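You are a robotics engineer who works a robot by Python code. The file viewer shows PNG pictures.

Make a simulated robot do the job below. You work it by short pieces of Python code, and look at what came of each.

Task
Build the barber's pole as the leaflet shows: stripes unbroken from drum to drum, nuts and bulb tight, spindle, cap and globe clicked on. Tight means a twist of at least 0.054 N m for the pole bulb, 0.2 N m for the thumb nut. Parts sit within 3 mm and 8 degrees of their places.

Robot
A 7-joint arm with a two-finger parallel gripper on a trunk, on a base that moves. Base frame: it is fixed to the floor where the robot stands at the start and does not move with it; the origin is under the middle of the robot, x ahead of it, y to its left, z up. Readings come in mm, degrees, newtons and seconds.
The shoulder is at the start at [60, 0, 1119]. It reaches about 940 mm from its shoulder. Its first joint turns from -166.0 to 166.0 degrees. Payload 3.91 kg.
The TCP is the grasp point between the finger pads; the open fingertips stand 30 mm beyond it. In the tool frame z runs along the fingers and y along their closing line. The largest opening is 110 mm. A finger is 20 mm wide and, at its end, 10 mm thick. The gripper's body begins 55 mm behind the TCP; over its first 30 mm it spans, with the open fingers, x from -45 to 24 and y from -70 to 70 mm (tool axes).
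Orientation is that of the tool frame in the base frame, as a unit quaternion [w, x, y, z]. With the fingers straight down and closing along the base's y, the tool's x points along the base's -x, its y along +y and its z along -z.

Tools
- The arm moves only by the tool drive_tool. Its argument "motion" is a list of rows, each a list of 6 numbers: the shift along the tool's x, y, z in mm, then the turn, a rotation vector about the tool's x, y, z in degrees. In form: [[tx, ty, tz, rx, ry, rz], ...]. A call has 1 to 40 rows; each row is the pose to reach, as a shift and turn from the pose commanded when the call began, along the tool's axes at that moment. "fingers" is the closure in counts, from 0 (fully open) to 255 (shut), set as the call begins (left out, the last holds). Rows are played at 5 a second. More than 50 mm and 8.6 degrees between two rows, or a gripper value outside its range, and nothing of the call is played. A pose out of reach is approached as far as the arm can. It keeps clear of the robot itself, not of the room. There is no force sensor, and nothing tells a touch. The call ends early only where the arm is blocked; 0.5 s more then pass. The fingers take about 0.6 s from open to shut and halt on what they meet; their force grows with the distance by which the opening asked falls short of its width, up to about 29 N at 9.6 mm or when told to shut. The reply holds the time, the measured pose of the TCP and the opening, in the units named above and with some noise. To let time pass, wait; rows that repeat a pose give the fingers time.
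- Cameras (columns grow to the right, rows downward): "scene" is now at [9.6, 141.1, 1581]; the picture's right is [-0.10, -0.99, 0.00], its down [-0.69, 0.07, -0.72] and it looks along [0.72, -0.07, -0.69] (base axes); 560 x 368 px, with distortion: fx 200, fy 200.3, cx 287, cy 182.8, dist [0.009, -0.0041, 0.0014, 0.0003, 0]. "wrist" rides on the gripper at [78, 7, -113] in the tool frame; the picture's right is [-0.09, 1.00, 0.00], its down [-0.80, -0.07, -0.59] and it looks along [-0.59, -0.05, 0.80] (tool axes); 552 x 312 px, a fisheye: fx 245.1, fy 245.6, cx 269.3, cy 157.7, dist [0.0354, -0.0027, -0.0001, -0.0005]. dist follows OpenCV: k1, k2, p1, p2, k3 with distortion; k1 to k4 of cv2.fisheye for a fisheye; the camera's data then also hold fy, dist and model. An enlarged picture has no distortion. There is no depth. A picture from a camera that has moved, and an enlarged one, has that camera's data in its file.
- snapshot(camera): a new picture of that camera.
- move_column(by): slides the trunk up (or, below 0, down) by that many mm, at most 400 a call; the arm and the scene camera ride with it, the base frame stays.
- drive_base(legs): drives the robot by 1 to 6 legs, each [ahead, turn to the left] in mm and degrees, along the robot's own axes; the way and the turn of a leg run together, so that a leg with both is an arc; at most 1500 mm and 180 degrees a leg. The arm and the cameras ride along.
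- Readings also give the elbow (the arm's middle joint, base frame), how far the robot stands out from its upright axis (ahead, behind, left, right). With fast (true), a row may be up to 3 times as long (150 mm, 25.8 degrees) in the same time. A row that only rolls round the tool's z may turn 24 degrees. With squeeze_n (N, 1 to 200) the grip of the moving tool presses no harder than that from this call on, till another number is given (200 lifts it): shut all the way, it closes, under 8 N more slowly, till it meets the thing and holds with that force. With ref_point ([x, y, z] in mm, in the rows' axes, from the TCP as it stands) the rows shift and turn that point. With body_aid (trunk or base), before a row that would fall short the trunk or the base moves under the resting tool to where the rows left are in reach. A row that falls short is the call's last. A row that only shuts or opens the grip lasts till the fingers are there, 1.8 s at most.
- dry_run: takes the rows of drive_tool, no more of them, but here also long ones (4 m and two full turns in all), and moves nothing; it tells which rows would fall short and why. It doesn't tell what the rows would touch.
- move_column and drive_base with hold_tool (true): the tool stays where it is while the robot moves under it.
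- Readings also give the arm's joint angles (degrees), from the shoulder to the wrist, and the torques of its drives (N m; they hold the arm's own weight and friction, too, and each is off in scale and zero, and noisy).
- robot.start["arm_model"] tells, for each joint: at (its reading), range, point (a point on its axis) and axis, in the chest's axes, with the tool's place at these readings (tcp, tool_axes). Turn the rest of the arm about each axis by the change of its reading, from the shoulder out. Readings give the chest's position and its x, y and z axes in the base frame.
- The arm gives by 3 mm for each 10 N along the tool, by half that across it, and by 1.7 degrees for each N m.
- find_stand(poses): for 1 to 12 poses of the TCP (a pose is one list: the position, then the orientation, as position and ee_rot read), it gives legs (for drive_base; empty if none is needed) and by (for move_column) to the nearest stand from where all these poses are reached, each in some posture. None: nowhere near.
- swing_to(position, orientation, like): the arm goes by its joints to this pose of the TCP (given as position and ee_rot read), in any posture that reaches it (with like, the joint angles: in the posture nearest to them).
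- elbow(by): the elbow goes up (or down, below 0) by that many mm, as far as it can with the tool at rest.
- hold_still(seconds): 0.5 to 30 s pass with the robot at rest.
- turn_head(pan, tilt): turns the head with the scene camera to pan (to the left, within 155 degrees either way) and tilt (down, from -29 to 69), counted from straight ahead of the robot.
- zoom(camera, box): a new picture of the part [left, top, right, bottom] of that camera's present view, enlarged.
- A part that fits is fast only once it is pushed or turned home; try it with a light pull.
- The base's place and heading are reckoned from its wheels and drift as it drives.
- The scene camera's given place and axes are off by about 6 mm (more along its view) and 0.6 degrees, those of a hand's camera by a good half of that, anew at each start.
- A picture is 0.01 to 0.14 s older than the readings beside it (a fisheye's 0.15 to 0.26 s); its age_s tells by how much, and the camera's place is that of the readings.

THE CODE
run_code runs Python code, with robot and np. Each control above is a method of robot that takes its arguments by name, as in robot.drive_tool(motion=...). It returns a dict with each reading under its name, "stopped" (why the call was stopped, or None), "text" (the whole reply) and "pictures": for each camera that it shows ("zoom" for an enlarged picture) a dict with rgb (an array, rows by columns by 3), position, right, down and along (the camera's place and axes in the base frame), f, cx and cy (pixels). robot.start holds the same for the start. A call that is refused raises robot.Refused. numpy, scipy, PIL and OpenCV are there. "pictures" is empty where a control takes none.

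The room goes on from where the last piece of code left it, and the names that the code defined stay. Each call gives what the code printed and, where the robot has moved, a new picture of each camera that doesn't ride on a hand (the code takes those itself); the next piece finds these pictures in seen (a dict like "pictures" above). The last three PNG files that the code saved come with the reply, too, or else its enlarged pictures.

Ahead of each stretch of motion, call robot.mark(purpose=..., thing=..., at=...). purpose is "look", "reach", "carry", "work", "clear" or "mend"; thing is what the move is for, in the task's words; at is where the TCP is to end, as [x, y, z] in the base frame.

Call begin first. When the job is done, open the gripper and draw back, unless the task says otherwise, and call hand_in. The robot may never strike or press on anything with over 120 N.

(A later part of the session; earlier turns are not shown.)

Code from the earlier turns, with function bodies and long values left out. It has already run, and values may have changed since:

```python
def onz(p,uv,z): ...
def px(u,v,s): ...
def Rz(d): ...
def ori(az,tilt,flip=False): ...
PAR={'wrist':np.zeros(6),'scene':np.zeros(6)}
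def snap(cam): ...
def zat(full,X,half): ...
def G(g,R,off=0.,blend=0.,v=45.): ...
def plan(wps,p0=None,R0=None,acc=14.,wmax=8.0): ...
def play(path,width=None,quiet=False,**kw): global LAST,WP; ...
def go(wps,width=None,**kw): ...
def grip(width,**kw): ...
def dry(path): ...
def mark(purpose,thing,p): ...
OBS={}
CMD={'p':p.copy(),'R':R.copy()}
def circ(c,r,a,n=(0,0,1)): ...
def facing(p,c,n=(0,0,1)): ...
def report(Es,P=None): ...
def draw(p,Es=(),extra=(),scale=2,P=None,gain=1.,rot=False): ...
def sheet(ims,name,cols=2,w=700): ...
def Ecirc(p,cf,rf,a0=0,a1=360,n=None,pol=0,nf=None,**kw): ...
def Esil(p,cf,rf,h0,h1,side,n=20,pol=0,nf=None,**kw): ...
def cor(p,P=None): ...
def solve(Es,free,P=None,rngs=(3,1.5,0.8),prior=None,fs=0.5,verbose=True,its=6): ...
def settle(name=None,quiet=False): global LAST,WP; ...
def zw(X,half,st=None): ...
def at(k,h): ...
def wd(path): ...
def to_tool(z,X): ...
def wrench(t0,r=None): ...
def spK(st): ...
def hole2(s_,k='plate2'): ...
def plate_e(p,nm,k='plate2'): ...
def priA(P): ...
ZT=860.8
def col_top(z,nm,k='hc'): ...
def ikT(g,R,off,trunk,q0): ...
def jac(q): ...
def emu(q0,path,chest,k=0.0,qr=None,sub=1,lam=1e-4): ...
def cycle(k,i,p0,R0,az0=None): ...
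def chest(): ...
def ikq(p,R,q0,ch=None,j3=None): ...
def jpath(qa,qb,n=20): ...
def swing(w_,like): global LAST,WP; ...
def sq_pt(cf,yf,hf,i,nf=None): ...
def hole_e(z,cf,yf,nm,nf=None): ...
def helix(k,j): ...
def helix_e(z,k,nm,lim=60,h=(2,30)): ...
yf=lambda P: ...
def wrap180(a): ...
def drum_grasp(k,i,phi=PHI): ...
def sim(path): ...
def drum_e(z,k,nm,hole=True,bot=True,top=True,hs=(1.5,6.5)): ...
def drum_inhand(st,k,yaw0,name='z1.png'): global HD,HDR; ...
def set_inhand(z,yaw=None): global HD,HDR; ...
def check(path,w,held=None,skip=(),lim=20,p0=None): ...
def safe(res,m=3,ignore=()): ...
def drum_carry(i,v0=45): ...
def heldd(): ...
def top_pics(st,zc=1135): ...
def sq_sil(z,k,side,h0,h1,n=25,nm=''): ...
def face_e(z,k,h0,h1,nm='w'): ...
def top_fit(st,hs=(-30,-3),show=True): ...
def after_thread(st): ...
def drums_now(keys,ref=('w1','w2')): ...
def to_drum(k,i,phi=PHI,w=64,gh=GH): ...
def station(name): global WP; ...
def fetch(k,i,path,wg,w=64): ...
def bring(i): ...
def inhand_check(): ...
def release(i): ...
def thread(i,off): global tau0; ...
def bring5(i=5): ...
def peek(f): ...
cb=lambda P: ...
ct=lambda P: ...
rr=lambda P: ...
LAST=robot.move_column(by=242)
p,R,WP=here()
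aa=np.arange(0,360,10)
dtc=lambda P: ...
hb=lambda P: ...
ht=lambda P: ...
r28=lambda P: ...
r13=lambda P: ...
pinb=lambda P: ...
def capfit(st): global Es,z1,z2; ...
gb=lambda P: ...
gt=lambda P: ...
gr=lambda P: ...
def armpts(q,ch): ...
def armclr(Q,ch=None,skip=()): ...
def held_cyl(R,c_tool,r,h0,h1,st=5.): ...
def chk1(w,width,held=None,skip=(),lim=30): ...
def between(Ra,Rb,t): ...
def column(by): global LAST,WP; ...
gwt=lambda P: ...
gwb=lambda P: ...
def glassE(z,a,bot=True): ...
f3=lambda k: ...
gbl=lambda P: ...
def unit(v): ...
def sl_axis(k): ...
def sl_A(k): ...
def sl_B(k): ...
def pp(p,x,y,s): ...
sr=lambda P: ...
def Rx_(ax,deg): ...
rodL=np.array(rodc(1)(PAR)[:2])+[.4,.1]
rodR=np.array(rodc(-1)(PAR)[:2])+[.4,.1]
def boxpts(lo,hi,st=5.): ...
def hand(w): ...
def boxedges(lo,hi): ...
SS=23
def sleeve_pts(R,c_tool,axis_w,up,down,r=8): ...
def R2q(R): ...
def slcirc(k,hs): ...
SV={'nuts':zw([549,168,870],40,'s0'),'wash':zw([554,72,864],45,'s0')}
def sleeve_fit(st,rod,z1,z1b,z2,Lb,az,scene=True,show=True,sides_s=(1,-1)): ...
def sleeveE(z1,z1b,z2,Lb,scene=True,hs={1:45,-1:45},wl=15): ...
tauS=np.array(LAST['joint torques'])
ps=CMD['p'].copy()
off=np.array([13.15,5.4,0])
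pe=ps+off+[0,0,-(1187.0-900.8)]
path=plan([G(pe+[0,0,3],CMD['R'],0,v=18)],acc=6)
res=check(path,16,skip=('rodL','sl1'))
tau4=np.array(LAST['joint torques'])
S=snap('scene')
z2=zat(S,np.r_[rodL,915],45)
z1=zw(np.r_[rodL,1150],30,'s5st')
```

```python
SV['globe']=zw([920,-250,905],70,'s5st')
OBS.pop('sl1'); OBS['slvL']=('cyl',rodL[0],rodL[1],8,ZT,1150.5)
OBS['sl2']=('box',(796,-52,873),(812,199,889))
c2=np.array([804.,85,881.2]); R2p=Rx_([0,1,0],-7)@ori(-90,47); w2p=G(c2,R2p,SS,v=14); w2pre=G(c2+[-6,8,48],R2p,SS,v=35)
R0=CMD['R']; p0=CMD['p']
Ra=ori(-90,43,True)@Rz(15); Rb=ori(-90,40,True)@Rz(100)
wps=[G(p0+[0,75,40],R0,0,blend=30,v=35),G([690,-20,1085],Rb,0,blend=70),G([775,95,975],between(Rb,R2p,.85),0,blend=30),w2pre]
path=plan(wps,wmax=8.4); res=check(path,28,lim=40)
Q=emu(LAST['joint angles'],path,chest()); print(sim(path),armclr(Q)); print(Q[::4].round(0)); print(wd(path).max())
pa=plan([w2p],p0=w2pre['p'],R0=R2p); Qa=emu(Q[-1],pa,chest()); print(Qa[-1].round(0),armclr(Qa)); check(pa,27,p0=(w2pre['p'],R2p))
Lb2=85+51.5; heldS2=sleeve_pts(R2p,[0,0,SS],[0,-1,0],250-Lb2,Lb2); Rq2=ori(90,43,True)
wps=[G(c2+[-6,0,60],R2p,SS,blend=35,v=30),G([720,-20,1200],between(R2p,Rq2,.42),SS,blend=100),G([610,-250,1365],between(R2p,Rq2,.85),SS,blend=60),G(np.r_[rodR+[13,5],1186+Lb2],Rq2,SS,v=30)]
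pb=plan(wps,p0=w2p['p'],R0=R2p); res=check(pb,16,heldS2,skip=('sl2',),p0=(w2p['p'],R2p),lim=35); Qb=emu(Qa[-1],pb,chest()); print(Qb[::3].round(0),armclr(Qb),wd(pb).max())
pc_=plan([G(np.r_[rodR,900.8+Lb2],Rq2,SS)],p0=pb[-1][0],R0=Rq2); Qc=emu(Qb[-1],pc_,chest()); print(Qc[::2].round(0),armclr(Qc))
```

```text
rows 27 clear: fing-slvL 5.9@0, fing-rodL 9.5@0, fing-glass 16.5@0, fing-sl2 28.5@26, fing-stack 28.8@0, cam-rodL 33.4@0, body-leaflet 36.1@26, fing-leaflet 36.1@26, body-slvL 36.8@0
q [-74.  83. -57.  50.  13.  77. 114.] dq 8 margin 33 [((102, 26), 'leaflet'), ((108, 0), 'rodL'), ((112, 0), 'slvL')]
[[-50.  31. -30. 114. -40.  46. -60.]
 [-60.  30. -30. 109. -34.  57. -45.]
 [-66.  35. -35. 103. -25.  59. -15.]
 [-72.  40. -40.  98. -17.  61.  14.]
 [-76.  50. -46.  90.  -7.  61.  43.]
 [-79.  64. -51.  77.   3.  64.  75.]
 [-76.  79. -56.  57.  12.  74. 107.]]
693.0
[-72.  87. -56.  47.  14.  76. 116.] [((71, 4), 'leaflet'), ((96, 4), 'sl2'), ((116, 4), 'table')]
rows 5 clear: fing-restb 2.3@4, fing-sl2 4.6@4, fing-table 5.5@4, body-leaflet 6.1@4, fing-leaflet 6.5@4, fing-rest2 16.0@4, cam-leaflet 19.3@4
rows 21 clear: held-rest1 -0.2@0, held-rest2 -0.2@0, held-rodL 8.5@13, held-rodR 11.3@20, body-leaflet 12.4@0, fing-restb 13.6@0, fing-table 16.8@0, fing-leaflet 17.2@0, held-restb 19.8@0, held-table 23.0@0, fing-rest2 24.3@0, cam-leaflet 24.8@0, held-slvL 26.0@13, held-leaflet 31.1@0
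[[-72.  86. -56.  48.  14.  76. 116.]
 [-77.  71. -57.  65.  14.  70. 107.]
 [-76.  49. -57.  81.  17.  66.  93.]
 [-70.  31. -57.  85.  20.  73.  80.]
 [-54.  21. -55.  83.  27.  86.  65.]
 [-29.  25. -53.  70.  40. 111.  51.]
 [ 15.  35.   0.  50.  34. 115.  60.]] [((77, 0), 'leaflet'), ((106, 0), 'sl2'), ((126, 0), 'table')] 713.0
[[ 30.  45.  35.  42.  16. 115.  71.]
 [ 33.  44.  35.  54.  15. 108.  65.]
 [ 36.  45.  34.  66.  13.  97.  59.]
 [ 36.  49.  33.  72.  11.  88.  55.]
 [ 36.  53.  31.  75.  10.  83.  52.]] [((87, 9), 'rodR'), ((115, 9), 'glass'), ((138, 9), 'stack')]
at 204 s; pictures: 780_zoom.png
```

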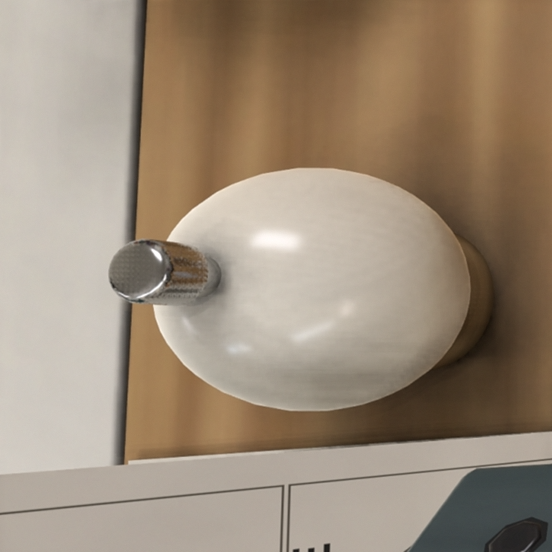

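```python
wout=G(p0+[0,95,45],R0,0,v=40)
po=plan([wout]); res=check(po,28,lim=40); Qo=emu(LAST['joint angles'],po,chest()); print(Qo[-1].round(0))
for j3 in (-20,0,20):
    qp=ikq(w2pre['p'],R2p,[-50,70,j3,50,-20,75,130],None,j3); print(j3,qp.round(0))
    jp=jpath(Qo[-1],qp,30); res=check(jp,28,p0=po[-1],lim=50); print(armclr(np.linspace(Qo[-1],qp,24)))
    Qa=emu(qp,pa,chest()); print(Qa[-1].round(0),armclr(Qa))
    Rq2=ori(70,43,True); Rq3=ori(86,43,True)
    wps=[G(c2+[-6,0,60],R2p,SS,blend=35,v=30),G([720,-20,1210],between(R2p,Rq2,.42),SS,blend=100),G([630,-240,1375],between(R2p,Rq2,.85),SS,blend=60),G(np.r_[rodR+[14,1],1186+Lb2],Rq2,SS,v=30)]
    pb=plan(wps,p0=w2p['p'],R0=R2p); res=check(pb,16,heldS2,skip=('sl2',),p0=(w2p['p'],R2p),lim=20); Qb=emu(Qa[-1],pb,chest()); print(Qb[[0,8,14,-1]].round(0),armclr(Qb),wd(pb).max())
    pc_=plan([G(np.r_[rodR,1170+5],Rq3,SS),G(np.r_[rodR,900.8+Lb2],Rq3,SS)],p0=pb[-1][0],R0=Rq2); Qc=emu(Qb[-1],pc_,chest()); print(Qc[[0,4,-1]].round(0),armclr(Qc))
```

```text
rows 6 clear: fing-slvL 5.9@0, fing-rodL 9.5@0, fing-glass 14.5@0, fing-stack 26.8@0, cam-rodL 30.9@0, body-slvL 34.8@0, body-rodL 38.9@0
[-58.  28. -27. 110. -36.  58. -58.]
-20 [-62.  73. -20.  50. -25.  79. 131.]
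rows 30 clear: fing-sl2 28.5@29, body-leaflet 36.1@29, fing-leaflet 36.1@29, fing-rest2 46.2@29, cam-leaflet 49.7@29
[((102, 23), 'leaflet'), ((145, 23), 'sl2'), ((164, 23), 'table')]
[-61.  79. -20.  47. -24.  77. 132.] [((71, 4), 'leaflet'), ((96, 4), 'sl2'), ((116, 4), 'table')]
rows 21 clear: held-rest1 0.1@0, held-rest2 0.1@0, held-rodR 11.3@20, body-leaflet 12.6@0, fing-restb 13.8@0, fing-table 17.0@0, fing-leaflet 17.4@0
[[-61.  77. -20.  48. -24.  77. 132.]
 [-47.  25. -14.  85.  -9.  67. 113.]
 [-15.  13. -19.  78.  27.  90.  78.]
 [  9.  34. -21.  58.  50. 111.  66.]] [((78, 0), 'leaflet'), ((106, 0), 'sl2'), ((127, 0), 'table')] 698.0
[[  9.  34. -21.  59.  49. 110.  64.]
 [  8.  40. -19.  69.  42. 105.  43.]
 [  8.  50. -18.  78.  42.  91.  32.]] [((68, 11), 'rodR'), ((97, 11), 'glass'), ((122, 11), 'stack')]
0 [-54.  72.  -0.  50. -43.  83. 138.]
rows 30 clear: fing-sl2 28.5@29, body-leaflet 36.1@29, fing-leaflet 36.1@29, fing-rest2 46.2@29, cam-leaflet 49.7@29
[((102, 23), 'leaflet'), ((145, 23), 'sl2'), ((164, 23), 'table')]
[-53.  77.  -0.  47. -43.  81. 139.] [((71, 4), 'leaflet'), ((96, 4), 'sl2'), ((116, 4), 'table')]
rows 21 clear: held-rest1 0.1@0, held-rest2 0.1@0, held-rodR 11.3@20, body-leaflet 12.6@0, fing-restb 13.8@0, fing-table 17.0@0, fing-leaflet 17.4@0
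[[-53.  76.  -0.  48. -43.  82. 139.]
 [-29.  25.  11.  85. -21.  69. 122.]
 [  6.  13.   7.  78.  21.  88.  82.]
 [ 22.  33.   4.  58.  38. 105.  72.]] [((78, 0), 'leaflet'), ((106, 0), 'sl2'), ((127, 0), 'table')] 698.0
[[ 22.  33.   4.  59.  38. 105.  70.]
 [ 22.  39.   5.  69.  31.  99.  51.]
 [ 22.  48.   5.  78.  29.  84.  41.]] [((80, 11), 'rodR'), ((109, 11), 'glass'), ((133, 11), 'stack')]
20 [-46.  73.  20.  50. -61.  90. 143.]
rows 30 clear: fing-sl2 28.5@29, fing-leaflet 36.1@29, body-leaflet 36.1@29, fing-rest2 46.2@29, cam-leaflet 49.7@29
[((102, 23), 'leaflet'), ((145, 23), 'sl2'), ((164, 23), 'table')]
[-46.  79.  19.  47. -61.  88. 143.] [((71, 4), 'leaflet'), ((96, 4), 'sl2'), ((116, 4), 'table')]
rows 21 clear: held-rest1 0.1@0, held-rest2 0.1@0, held-rodR 11.3@20, body-leaflet 12.6@0, fing-restb 13.8@0, fing-table 17.0@0, fing-leaflet 17.4@0
[[-46.  77.  19.  48. -61.  88. 144.]
 [-11.  29.  38.  85. -34.  73. 131.]
 [ 33.  16.  44.  78.  11.  86.  90.]
 [ 41.  37.  41.  58.  19. 100.  83.]] [((78, 0), 'leaflet'), ((106, 0), 'sl2'), ((127, 0), 'table')] 698.0
[[41. 37. 41. 59. 19. 99. 82.]
 [41. 44. 41. 69. 12. 94. 65.]
 [41. 54. 37. 78.  7. 79. 57.]] [((91, 11), 'rodR'), ((118, 11), 'glass'), ((140, 11), 'stack')]
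at 204 s; pictures: none, as the robot has not moved
```

```python
SS=24
R2p=Rx_([0,1,0],-6.5)@ori(-90,47); w2p=G(c2,R2p,SS,v=14); w2pre=G(c2+[-6,8,48],R2p,SS,v=35)
qp=ikq(w2pre['p'],R2p,[-50,70,14,50,-55,85,140],None,14)
mark('clear','brass sleeve',wout)
grip(27)
play(po)
jp=jpath(LAST['joint angles'],qp,30); res=check(jp,28,lim=50); safe(res,20)
mark('reach','brass sleeve',w2p)
swing(w2pre,qp)
settle('t0')
PAR['s2']=np.array([804.5,-51.6,881.2,804.5,198.6,881.2])
z1=zw([803,70,882],55,'t0'); S=snap('scene'); z2=zat(S,[800,85,890],70); z3=zat(S,[637.5,-290.5,1030],150)
ex=slcirc('s2',(0,60,100,150,200))
sheet([draw(z1,[],ex),draw(WP,[],ex),draw(z2,[],ex),draw(z3)],'a.png',w=900)
```

```text
t 204.3 rows 1 tcp [ 639.18 -215.37 1065.82] azt [89.82 43.04 -0.36] err [0.14 0.88 0.3 ] [-0.04 -0.36 -0.18] grip 27.2 
   q [-49.5, 32.2, -30.7, 113.5, -40.7, 44.5, -60.0] tau [-0.98, -16.89, -2.62, -6.24, -0.57, 0.43, 0.09] trunk 11.0
t 206.0 rows 6 tcp [ 639.16 -121.94 1108.81] azt [89.84 43.06 -0.22] err [ 0.12 -0.69 -1.71] [-0.06 -0.22 -0.16] grip 27.2 
   q [-57.6, 27.7, -26.4, 109.7, -36.6, 58.4, -57.7] tau [-0.58, -15.88, -1.36, -7.17, -0.51, 0.47, 0.07] trunk 11.0
rows 30 clear: fing-sl2 29.3@29, body-leaflet 35.9@29, fing-leaflet 36.5@29, fing-rest2 46.4@29
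t 210.4 None err [-0.12  1.64 -1.25] [-0.04 -0.02 -0.14] read [ 1.55  1.29 -0.56] [-49.8, 72.8, 10.6, 48.9, -52.1, 87.5, 139.9]
settled tcp [795.95 112.27 944.26] azt [-90.08  47.4    6.47] err [-0.19  1.71 -1.21] [-0.06  0.03 -0.09] read-cam [ 1.65 -0.38  0.64] grip 27.2
at 211 s; pictures: scene, a.png
```

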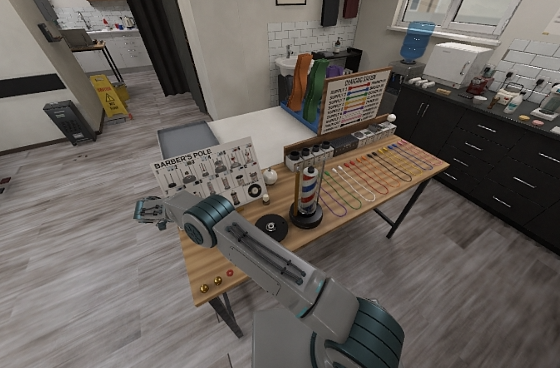

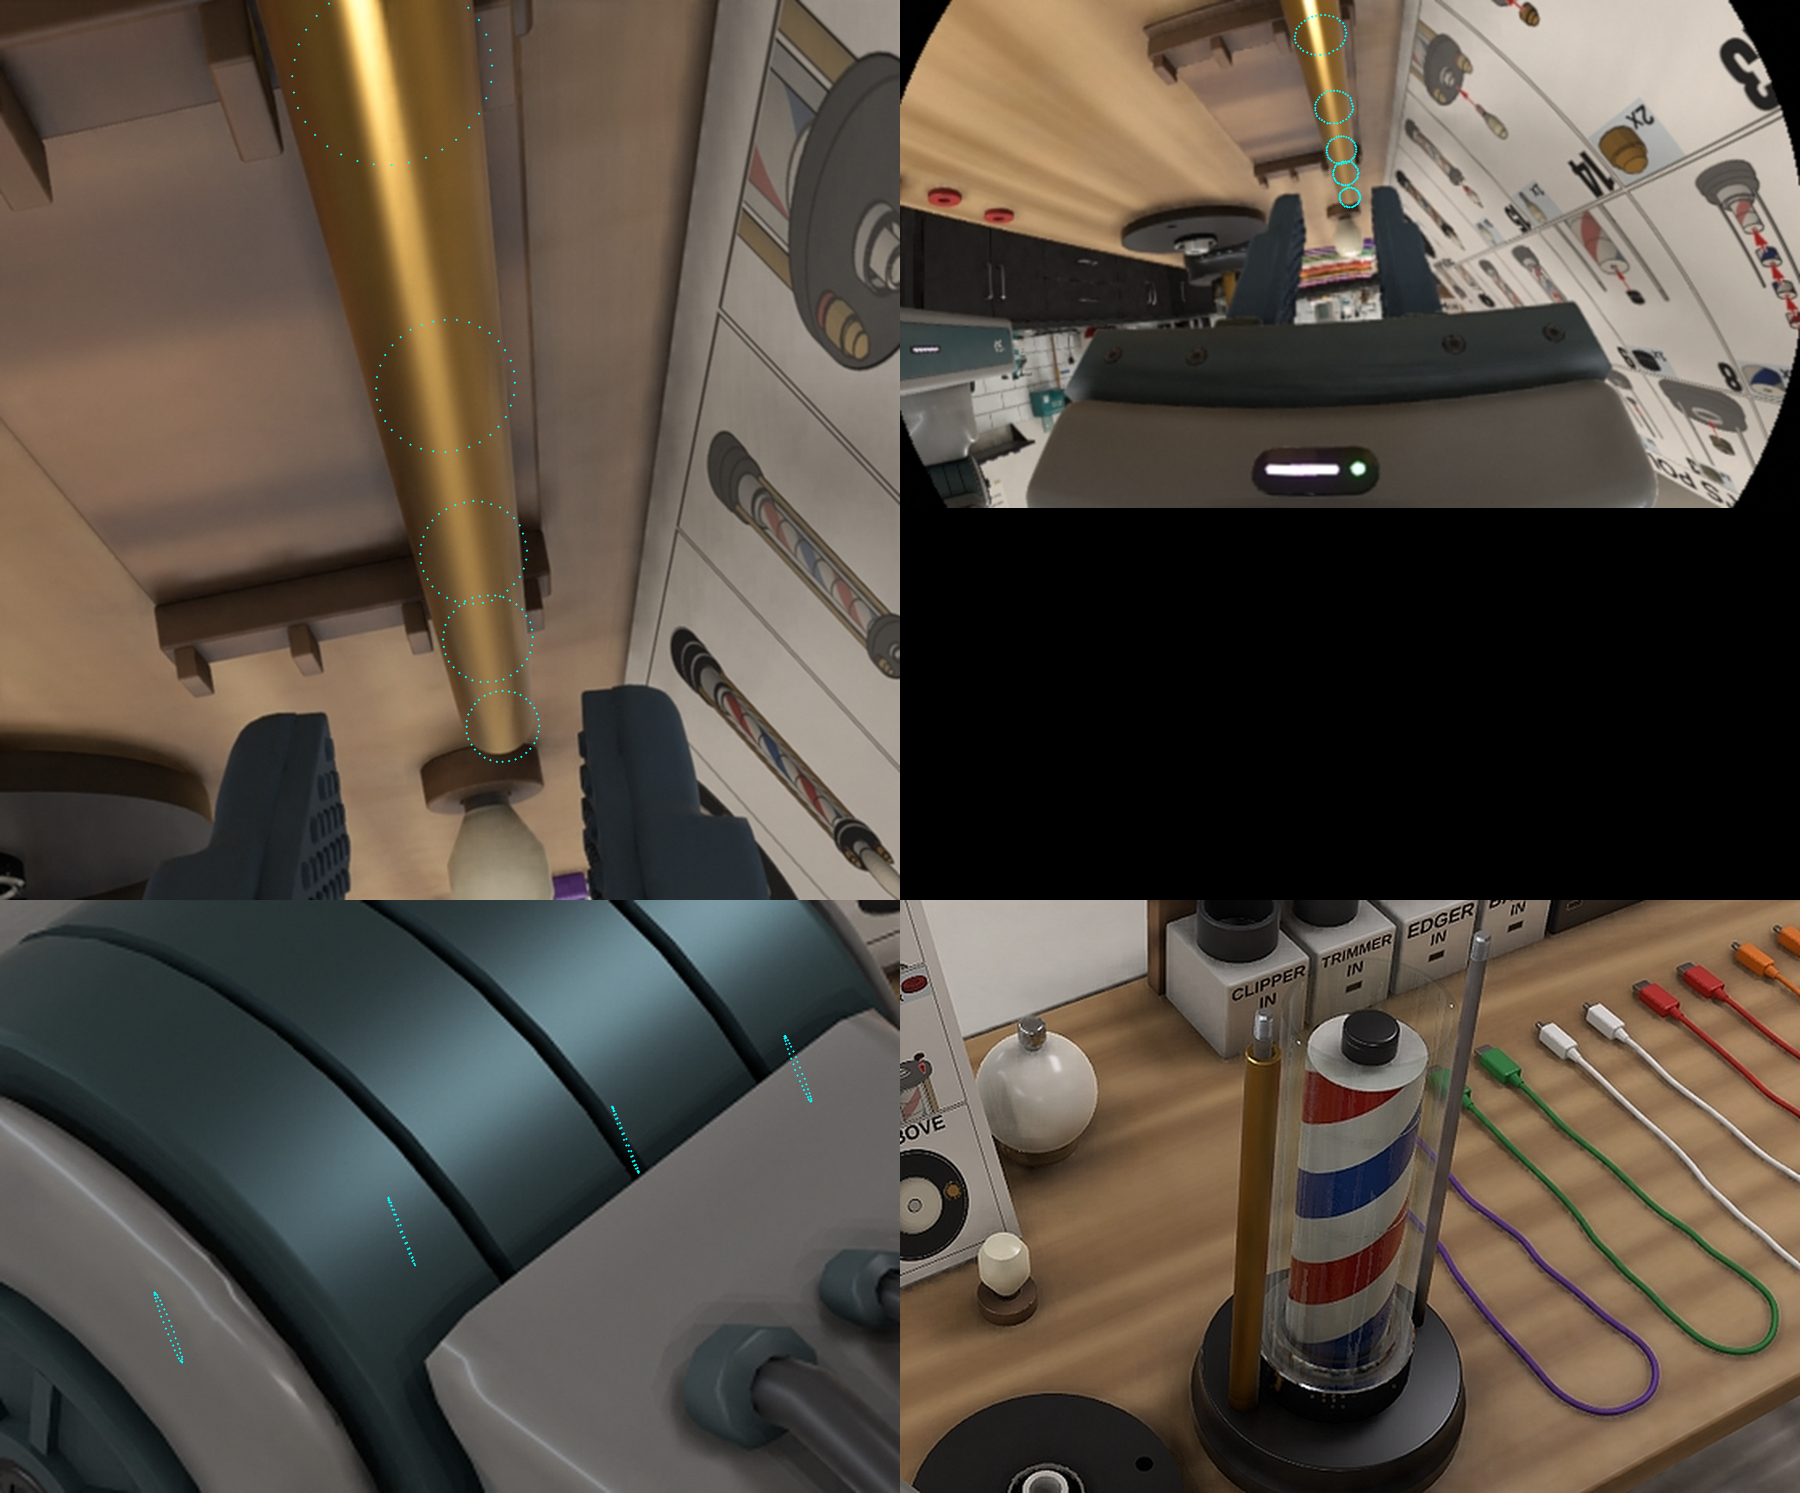

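```python
SV['bulb']=zw([795,-165,890],50,'t0'); SV['plate']=zw([648,-117,872],95,'t0'); SV['sock']=zw([648,-117,880],40,'t0')
PAR['sr']=np.array([7.85,4.3]); PAR['s2']=np.array([803.6,-51.6,880.0,802.8,198.6,880.0]); k='s2'
Es=[Esil(z1,sl_A(k),sr,5,155,s_,n=40,nf=sl_axis(k),thr=2,name=k+str(s_)) for s_ in (1,-1)]
a=facing(z1,sl_A(k)(PAR),sl_axis(k)(PAR)); Es+=[Ecirc(z1,sl_A(k),lambda P:P['sr'][0]-.2,a-70,a+70,n=12,nf=sl_axis(k),thr=2,name=k+'e')]
solve(Es,[('s2',[0,2,3,5])],rngs=(5,2,1)); report(Es)
AB=[CMD['p']+CMD['R']@to_tool(z1,X) for X in (PAR[k][:3],PAR[k][3:])]; print(AB)
s1_=900/z1['rgb'].shape[1]
print('leaflet foot',[onz(cor(z1),px(x,y,s1_),z).round(1) for z in (861,867) for x,y in ((727,2),(626,680))])
print('rest base edge',[onz(cor(z1),px(x,y,s1_),863.5).round(1) for x,y in ((523,60),(539,520),(2,420),(155,603))])
sheet([draw(z1,Es),draw(SV['bulb'],rot=True),draw(SV['plate'],rot=True),draw(SV['sock'],rot=True)],'a.png',w=900)
```

```text
s2 [803.59 -51.6  879.5  803.62 198.6  883.51] sd [0.05 0.08 0.06 0.41]
n 92 med|r| 0.324
s21 40 mean 0.16 mad 0.51 | s2-1 40 mean 0.05 mad 0.14 | s2e 12 mean 0.06 mad 0.20 | 
[array([804.06, -53.24, 880.54]), array([803.72, 196.96, 884.81])]
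leaflet foot [array([838.4, 122.6, 861. ]), array([ 838.2, -104.6,  861. ]), array([836.3, 130.2, 867. ]), array([836.1, -83.7, 867. ])]
rest base edge [array([817.6, 123.9, 863.5]), array([817.1,  13.2, 863.5]), array([746.7,  79.8, 863.5]), array([746.8,  10.5, 863.5])]
at 211 s; pictures: a.png
```

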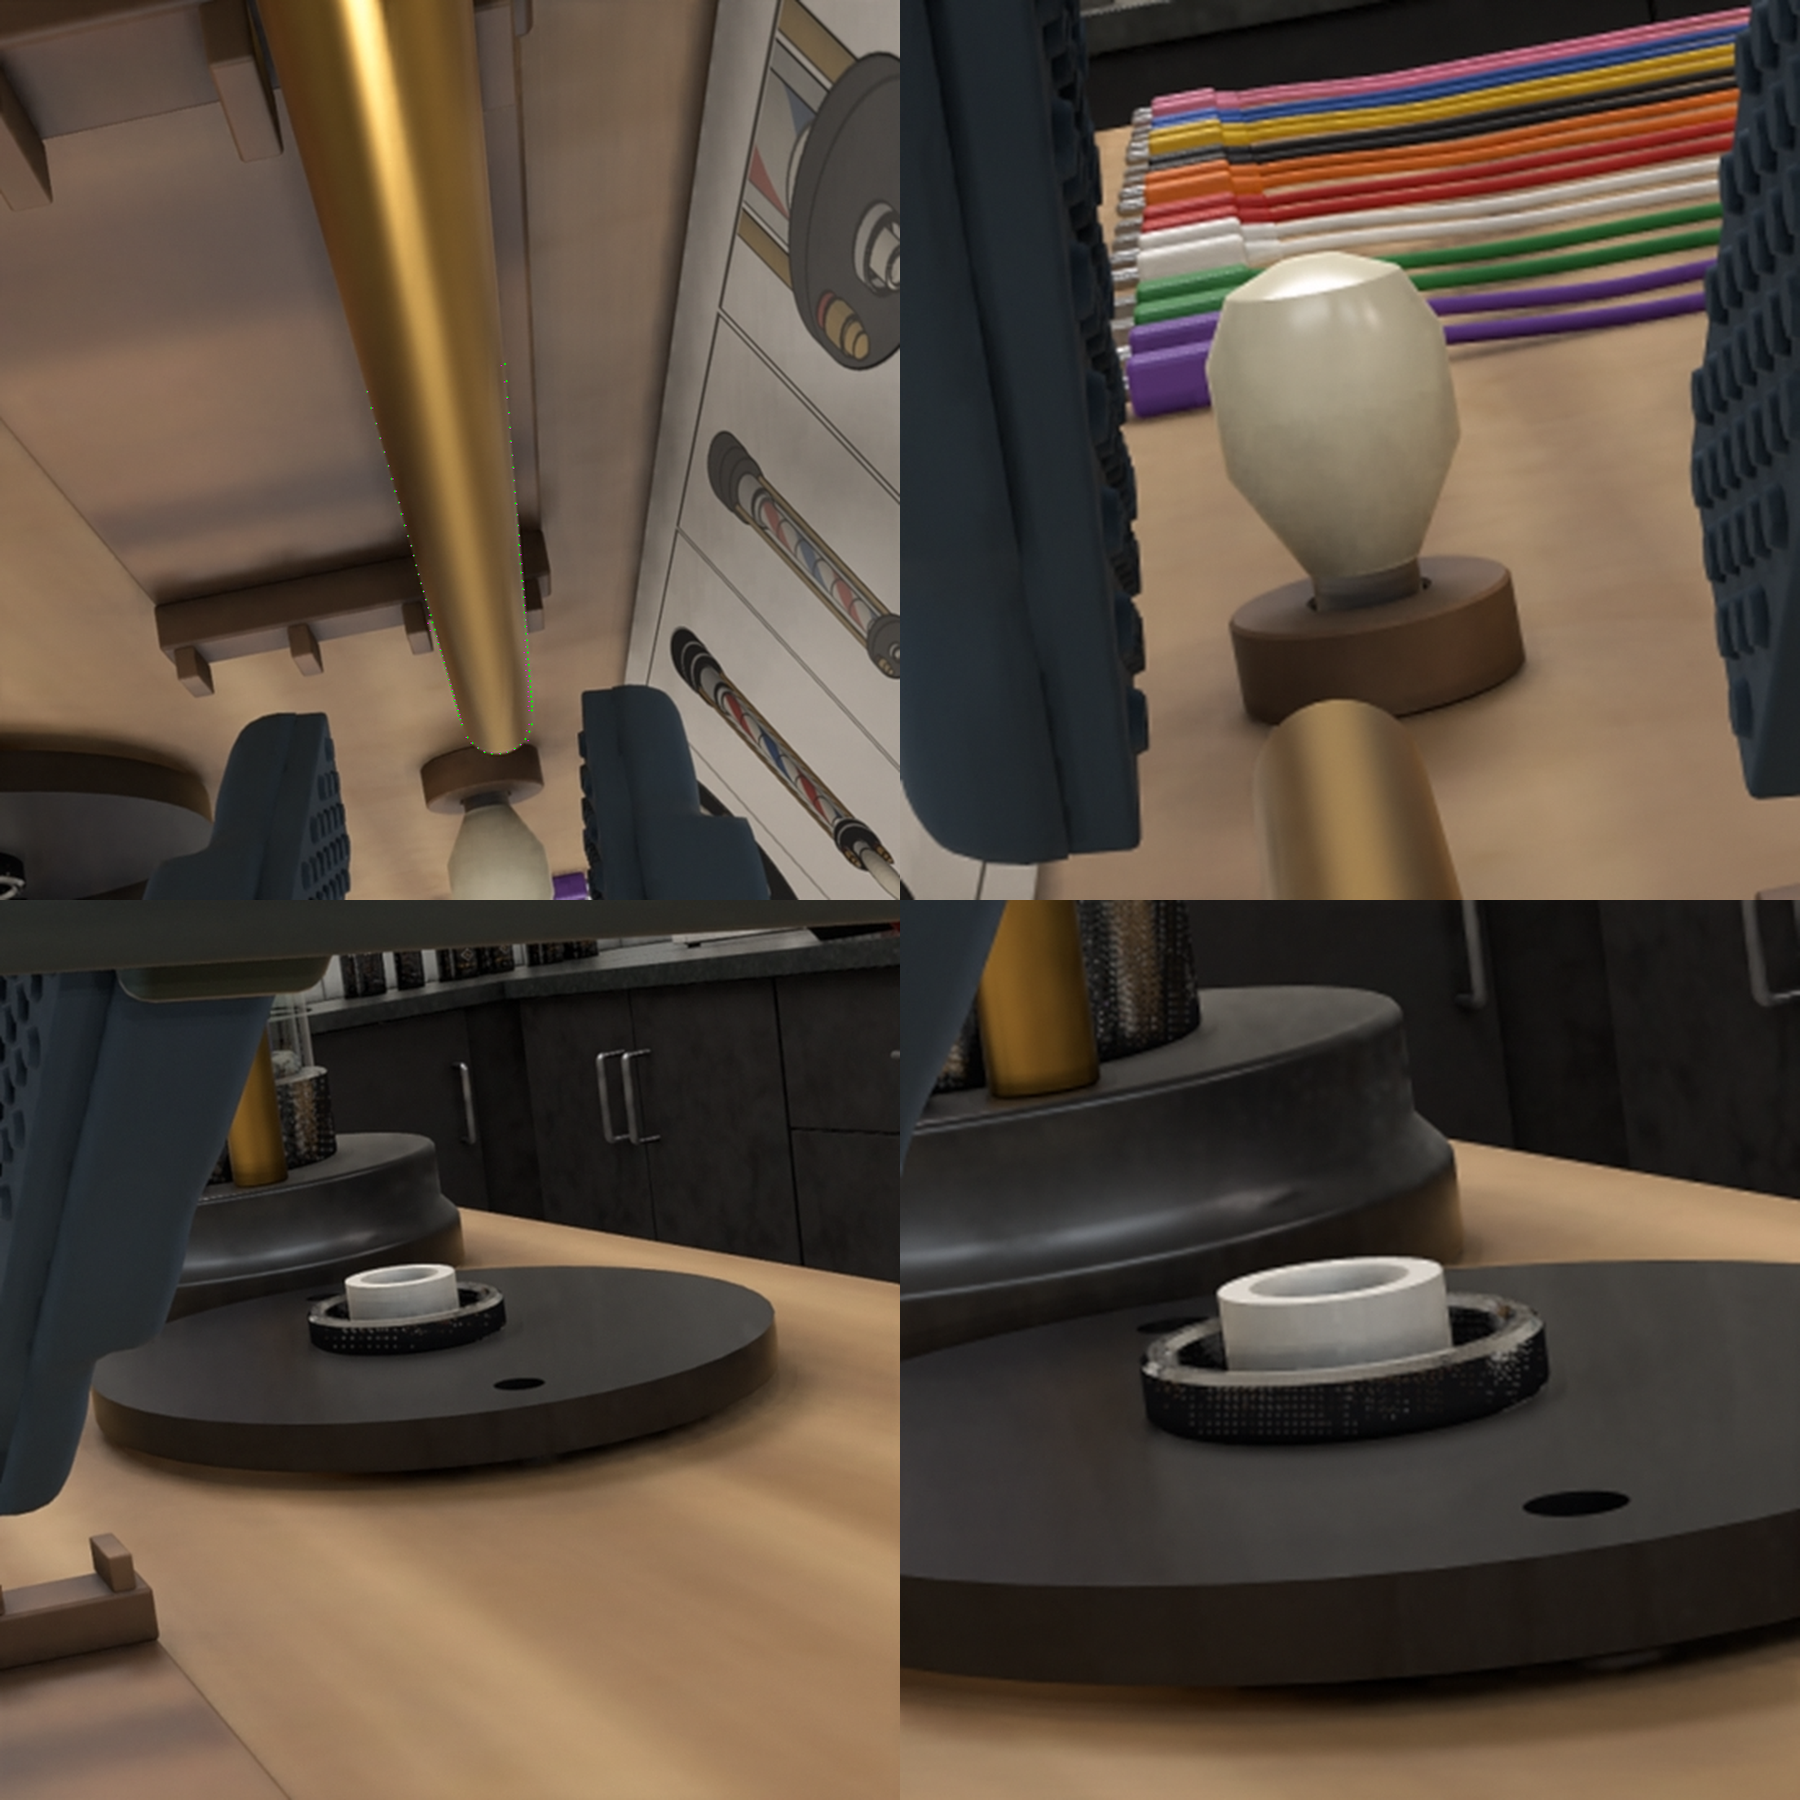

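```python
c2=np.array([803.9,85,881.4]); w2p=G(c2,R2p,SS,v=18)
pa=plan([w2p]); res=check(pa,27); safe(res,3)
play(pa)
grip(0)
station('t1')
z1=zw([803,50,882],45,'t1')
sheet([draw(z1),draw(WP)],'a.png',w=900)
Lb2=85+53.0; heldS2=sleeve_pts(R2p,[0,0,SS],[0,-1,0],250-Lb2,Lb2)
Rq2=ori(70,43,True); Rq3=ori(86,43,True)
yq=Rq2[:,1]; fq=unit([Rq2[0,2],Rq2[1,2],0]); offq=13*yq+5*fq; print(offq)
wps=[G(c2+[-6,0,60],R2p,SS,blend=35,v=30),G([720,-20,1210],between(R2p,Rq2,.42),SS,blend=100),G([630,-240,1375],between(R2p,Rq2,.85),SS,blend=60),G(np.r_[rodR,1186+Lb2]+offq,Rq2,SS,v=30)]
pb=plan(wps); res=check(pb,16,heldS2,skip=('sl2',),lim=35); Qb=emu(LAST['joint angles'],pb,chest()); print(Qb[[0,8,14,-1]].round(0),armclr(Qb),wd(pb).max()); print(dry(pb))
```

```text
rows 4 clear: fing-restb 3.4@3, fing-sl2 4.5@2, body-leaflet 6.1@3, fing-table 6.6@3, fing-leaflet 7.1@3, fing-rest2 16.4@3
t 212.2 rows 4 tcp [802.89 102.38 897.06] azt [-89.99  47.48   6.46] err [ 0.84 -0.17 -0.6 ] [-0.15  0.04 -0.  ] grip 27.2 
   q [-49.7, 78.6, 9.4, 44.6, -52.1, 85.4, 139.9] tau [-0.38, -26.15, 0.99, -7.61, -0.63, 0.43, 0.07] trunk 11.0
t 212.8 rows 1 tcp [802.3  102.75 895.94] azt [-90.05  47.54   6.35] err [ 0.25  0.2  -1.72] [-0.22  0.15 -0.08] grip 15.6 
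   q [-49.7, 78.7, 9.4, 44.6, -52.1, 85.5, 139.9] tau [-0.29, -27.24, 1.16, -8.41, -0.94, 0.23, -0.02] trunk 11.0
[13.93  0.25  0.  ]
rows 21 clear: held-rest1 0.3@0, held-rest2 0.3@0, held-rodR 11.3@20, body-leaflet 12.7@0, fing-restb 14.9@0, fing-leaflet 18.0@0, fing-table 18.1@0, held-rodL 19.3@13, held-restb 20.3@0, held-table 23.5@0, fing-rest2 24.8@0, cam-leaflet 25.6@0, held-leaflet 31.5@0
[[-49.  76.  10.  47. -52.  85. 141.]
 [-20.  27.  24.  85. -27.  71. 126.]
 [ 18.  13.  23.  78.  17.  87.  85.]
 [ 31.  34.  20.  57.  31. 103.  77.]] [((77, 0), 'leaflet'), ((108, 0), 'sl2'), ((128, 0), 'table')] 700.0
every row is in reach
at 213 s; pictures: scene, a.png
```

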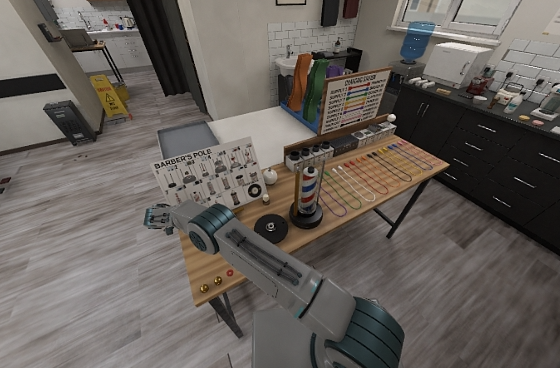

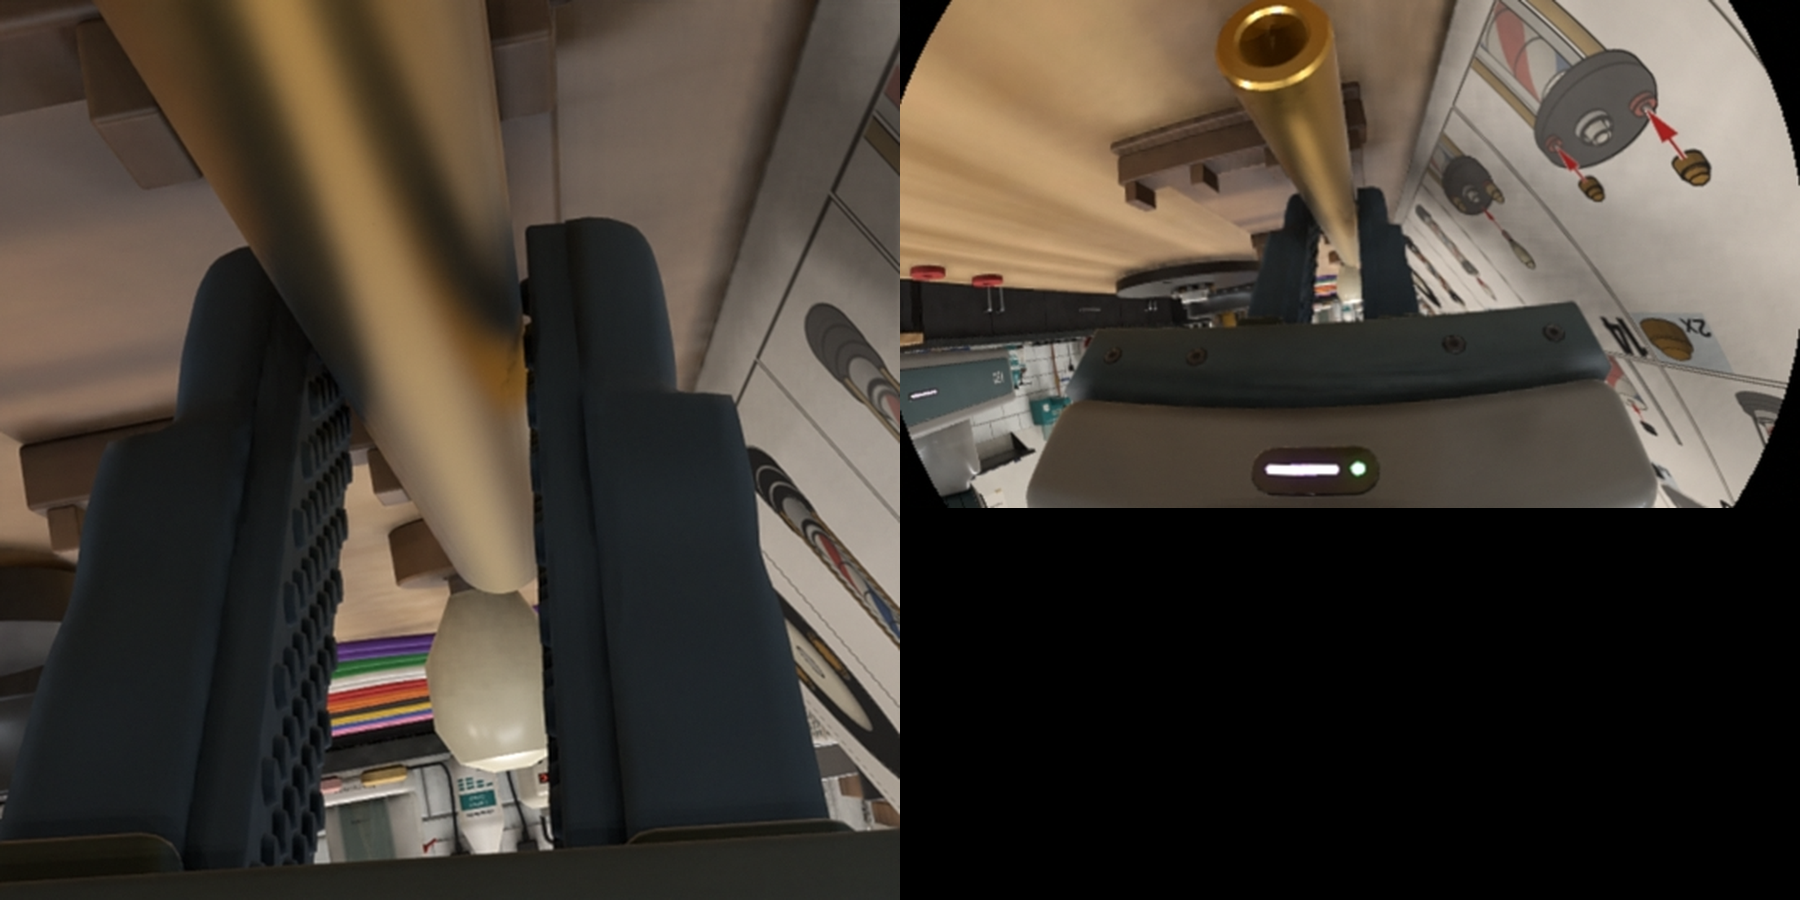

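```python
wps=[G(c2+[-6,0,60],R2p,SS,blend=35,v=30),G([705,-10,1230],between(R2p,Rq2,.42),SS,blend=100),G([615,-240,1385],between(R2p,Rq2,.85),SS,blend=60),G(np.r_[rodR,1186+Lb2]+offq,Rq2,SS,v=30)]
pb=plan(wps); res=check(pb,16,heldS2,skip=('sl2',),lim=45); safe(res,10,ignore=('held-rest1','held-rest2')); Qb=emu(LAST['joint angles'],pb,chest()); print(Qb[[0,8,14,-1]].round(0),armclr(Qb),wd(pb).max()); d_=dry(pb); print(d_)
mark('carry','brass sleeve',G(np.r_[rodR,900.8+Lb2],Rq3,SS))
play(pb)
settle('t2')
sb=CMD['p']+CMD['R']@np.array([0,0,SS])+[0,0,-Lb2]
z1=zw(sb-offq/2+[0,0,-10],45,'t2'); z1b=zw(sb+[0,0,88],45,'t2'); S=snap('scene'); z2=zat(S,sb,40)
ex=[circ(sb,8,aa),circ(sb+[0,0,100],8,aa),circ(np.r_[rodR,1173],4,aa[::2]),circ(np.r_[rodR,901],4,aa[::2])]
sheet([draw(z1,[],ex),draw(z1b,[],ex),draw(z2,[],ex)],'a.png',w=900)
```

```text
rows 22 clear: held-rest1 0.0@0, held-rest2 0.0@0, held-rodR 11.3@21, body-leaflet 12.5@0, fing-restb 14.6@0, fing-table 17.8@0, fing-leaflet 17.8@0, held-restb 20.0@0, held-table 23.2@0, fing-rest2 24.6@0, cam-leaflet 25.5@0, held-rodL 29.3@13, held-leaflet 31.3@0, held-glass 37.3@21, body-rest2 39.5@0, cam-table 40.7@0
[[-49.  76.  10.  47. -52.  85. 141.]
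 [-24.  27.  23.  85. -29.  73. 129.]
 [ 13.  10.  20.  81.  15.  85.  87.]
 [ 29.  34.  15.  57.  33. 104.  75.]] [((77, 0), 'leaflet'), ((107, 0), 'sl2'), ((127, 0), 'table')] 700.0
every row is in reach
t 217.7 rows 22 tcp [ 644.55 -365.2  1343.  ] azt [-109.88   42.86    0.1 ] err [-0.75 -1.54  1.45] [-0.17 -0.04  0.12] grip 15.6 
   q [30.2, 34.3, 19.4, 56.1, 30.7, 103.5, 76.7] tau [-0.81, -20.66, 2.48, -8.44, 1.13, 0.13, 0.0] trunk 11.0
settled tcp [ 645.02 -365.06 1342.89] azt [-109.91   42.82    0.08] err [-0.27 -1.4   1.34] [-0.2  -0.01  0.09] read-cam [ 1.27  2.59 -0.99] grip 15.6
at 218 s; pictures: scene, a.png
```

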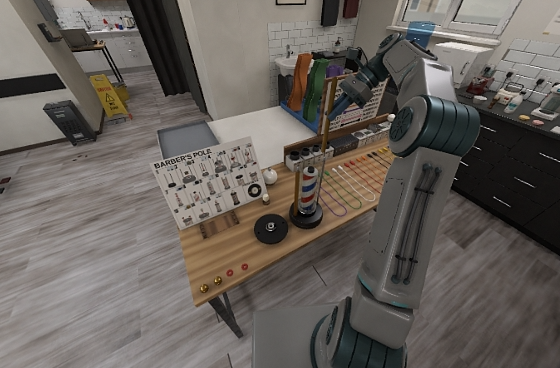

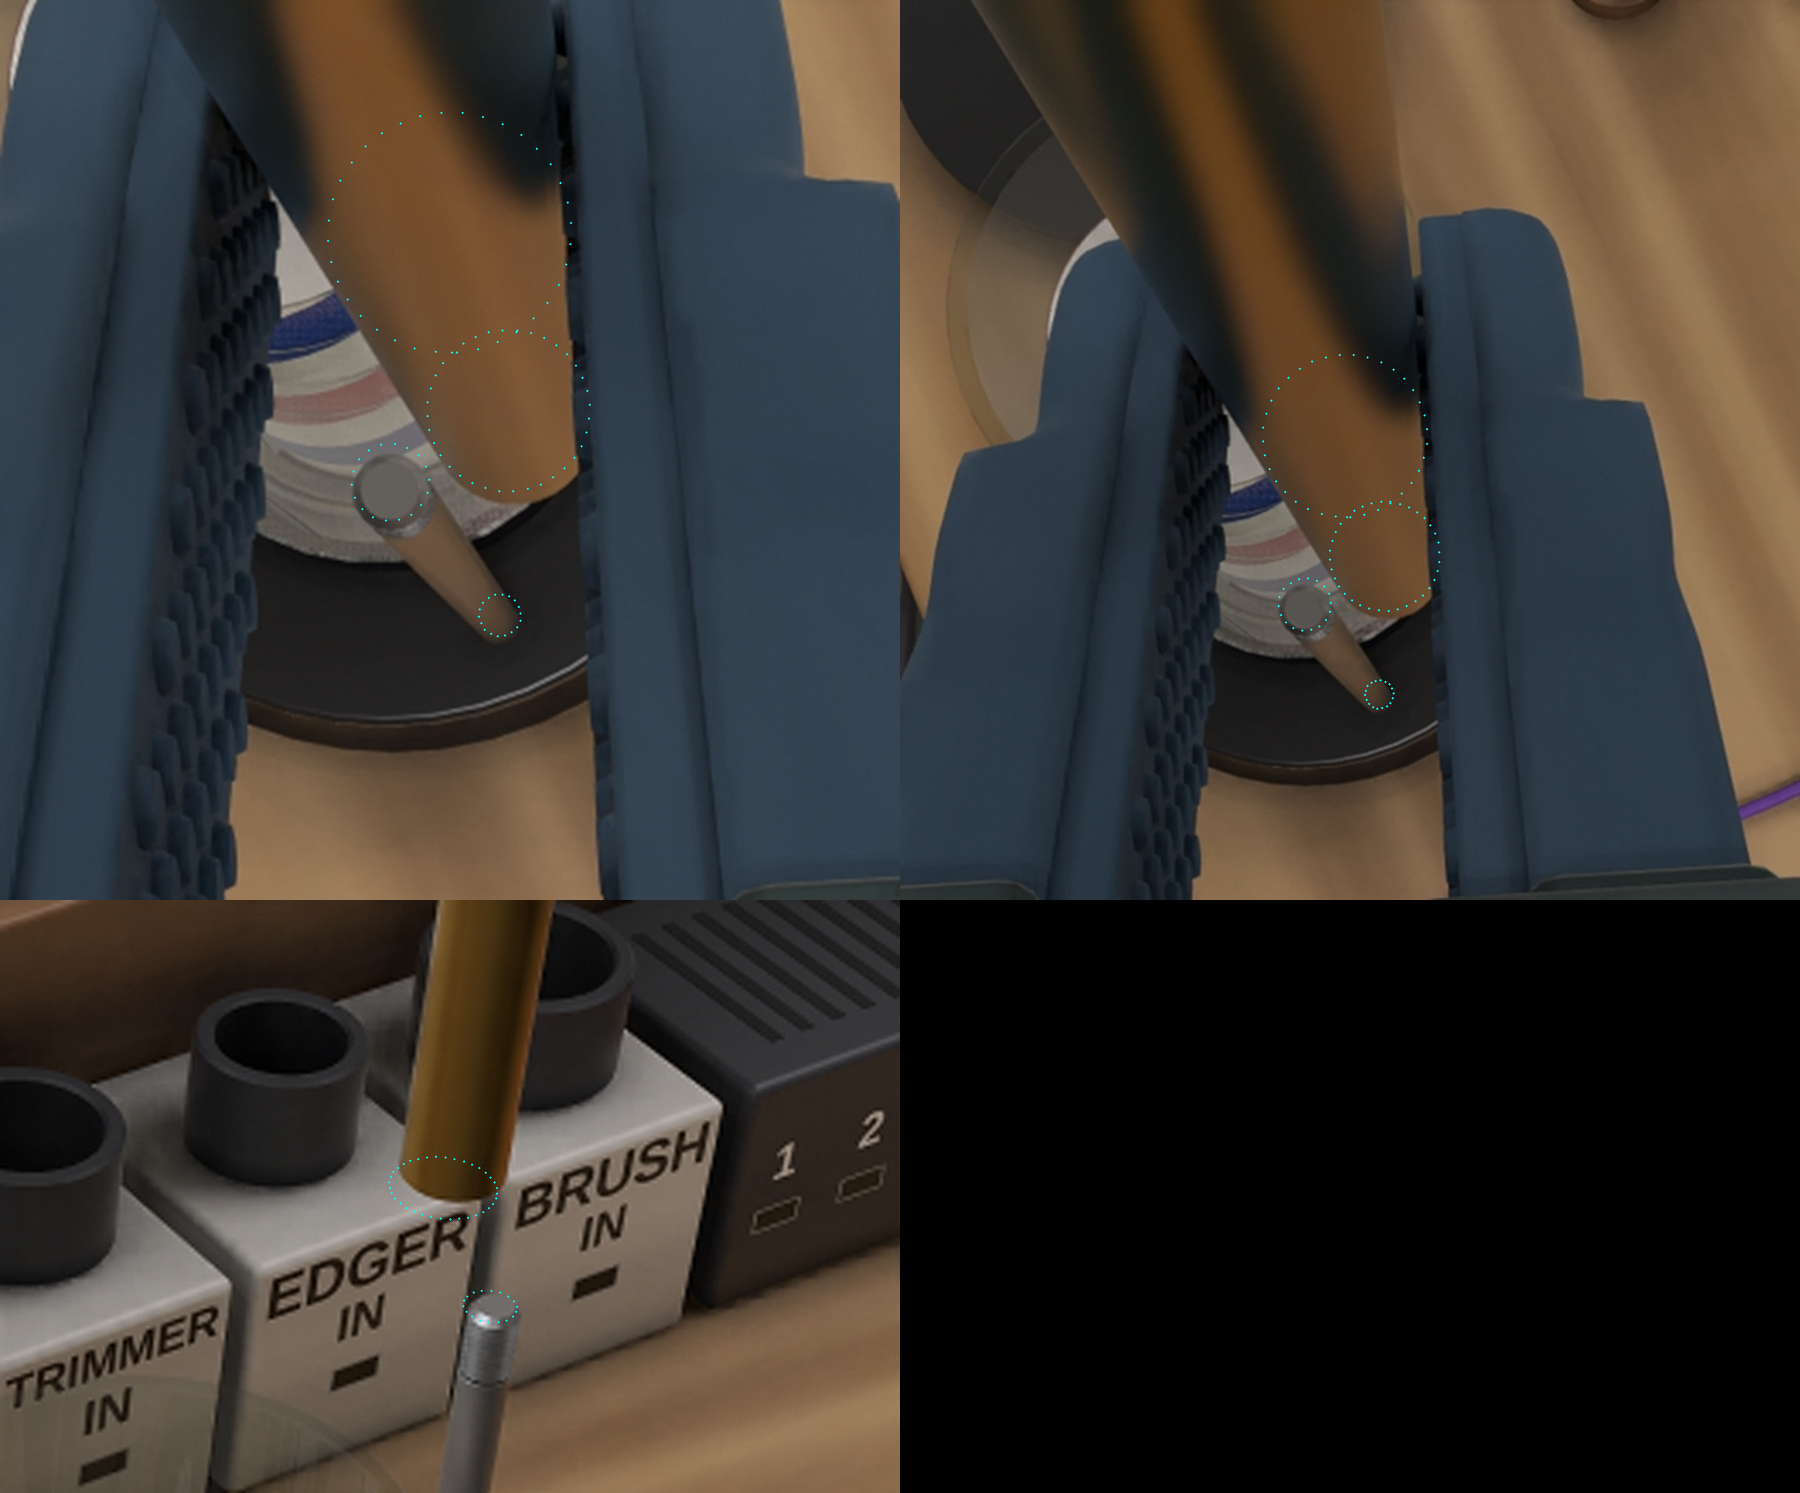

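```python
s0=sleeve_fit('t2',rodR,z1,z1b,z2,Lb2,70)
s1_=900/z1['rgb'].shape[1]; s2_=900/z2['rgb'].shape[1]
PAR['rt'][:3]=onz(cor(z1),px(390,489,s1_),1172.0); PAR['sb'][:3]=onz(cor(z1),px(510,424,s1_),s0[2])
PAR['sb'][3:]=np.degrees((s0[:2]-PAR['sb'][:2])/Lb2)
Xs=onz(cor(z2),px(493,1305-900,s2_),1172.0); PAR['t2s'][:3]=PAR['rt'][:3]-Xs
print(PAR['rt'],PAR['sb'],s0,PAR['t2s'])
Es=sleeveE(z1,z1b,z2,Lb2,hs={1:40,-1:40},wl=30)
solve(Es,[('sb',[0,1,3,4]),'rt',('t2s',[0,1]),'r8'],rngs=(4,2,1.2,.8)); report(Es)
print('rod tip - sleeve foot',PAR['rt'][:3]-PAR['sb'][:3],'lean sleeve',PAR['sb'][3:],'rod',PAR['rt'][3:],'contact in tool',to_tool(z1,at('sb',Lb2)(PAR)))
im=draw(z1,Es,scale=4,gain=1.5); im2=draw(z2,Es,scale=4,gain=1.3)
sheet([im.crop((650,850,1500,1700)),im2.crop((700,400,1550,1250)),draw(z1b,Es)],'a.png',w=850)
```

```text
[ 636.65 -349.05 1172.      0.      0.  ] [ 650.51 -349.74 1187.29    0.04    0.  ] [ 650.6  -349.73 1187.29] [-1.41  1.04  0.    0.    0.    0.  ]
sb [ 650.91 -349.73 1187.29   -0.13    0.22] sd [0.02 0.03 0.01 0.02]
rt [ 636.32 -348.58 1166.76   -0.01    0.44] sd [0.02 0.03 0.1  0.02 0.07]
t2s [-0.82  0.72  0.    0.    0.    0.  ] sd [0.05 0.06]
r8 [8.08] sd [0.02]
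n 252 med|r| 0.149
wL 25 mean -0.04 mad 0.10 | wE 35 mean -0.03 mad 0.09 | wU1 15 mean -0.35 mad 0.42 | wU-1 20 mean 0.00 mad 0.04 | tip 16 mean 0.00 mad 0.09 | wr1 30 mean -0.12 mad 0.23 | wr-1 30 mean -0.08 mad 0.15 | sS1 20 mean 0.07 mad 0.25 | sS-1 20 mean 0.06 mad 0.21 | sE 20 mean 0.05 mad 0.32 | sr1 6 mean -0.01 mad 0.10 | sr-1 7 mean 0.30 mad 0.33 | stip 8 mean 0.08 mad 0.85 | 
rod tip - sleeve foot [-14.59   1.14 -20.53] lean sleeve [-0.13  0.22] rod [-0.01  0.44] contact in tool [ 0.36 -0.18 24.34]
at 218 s; pictures: a.png
```

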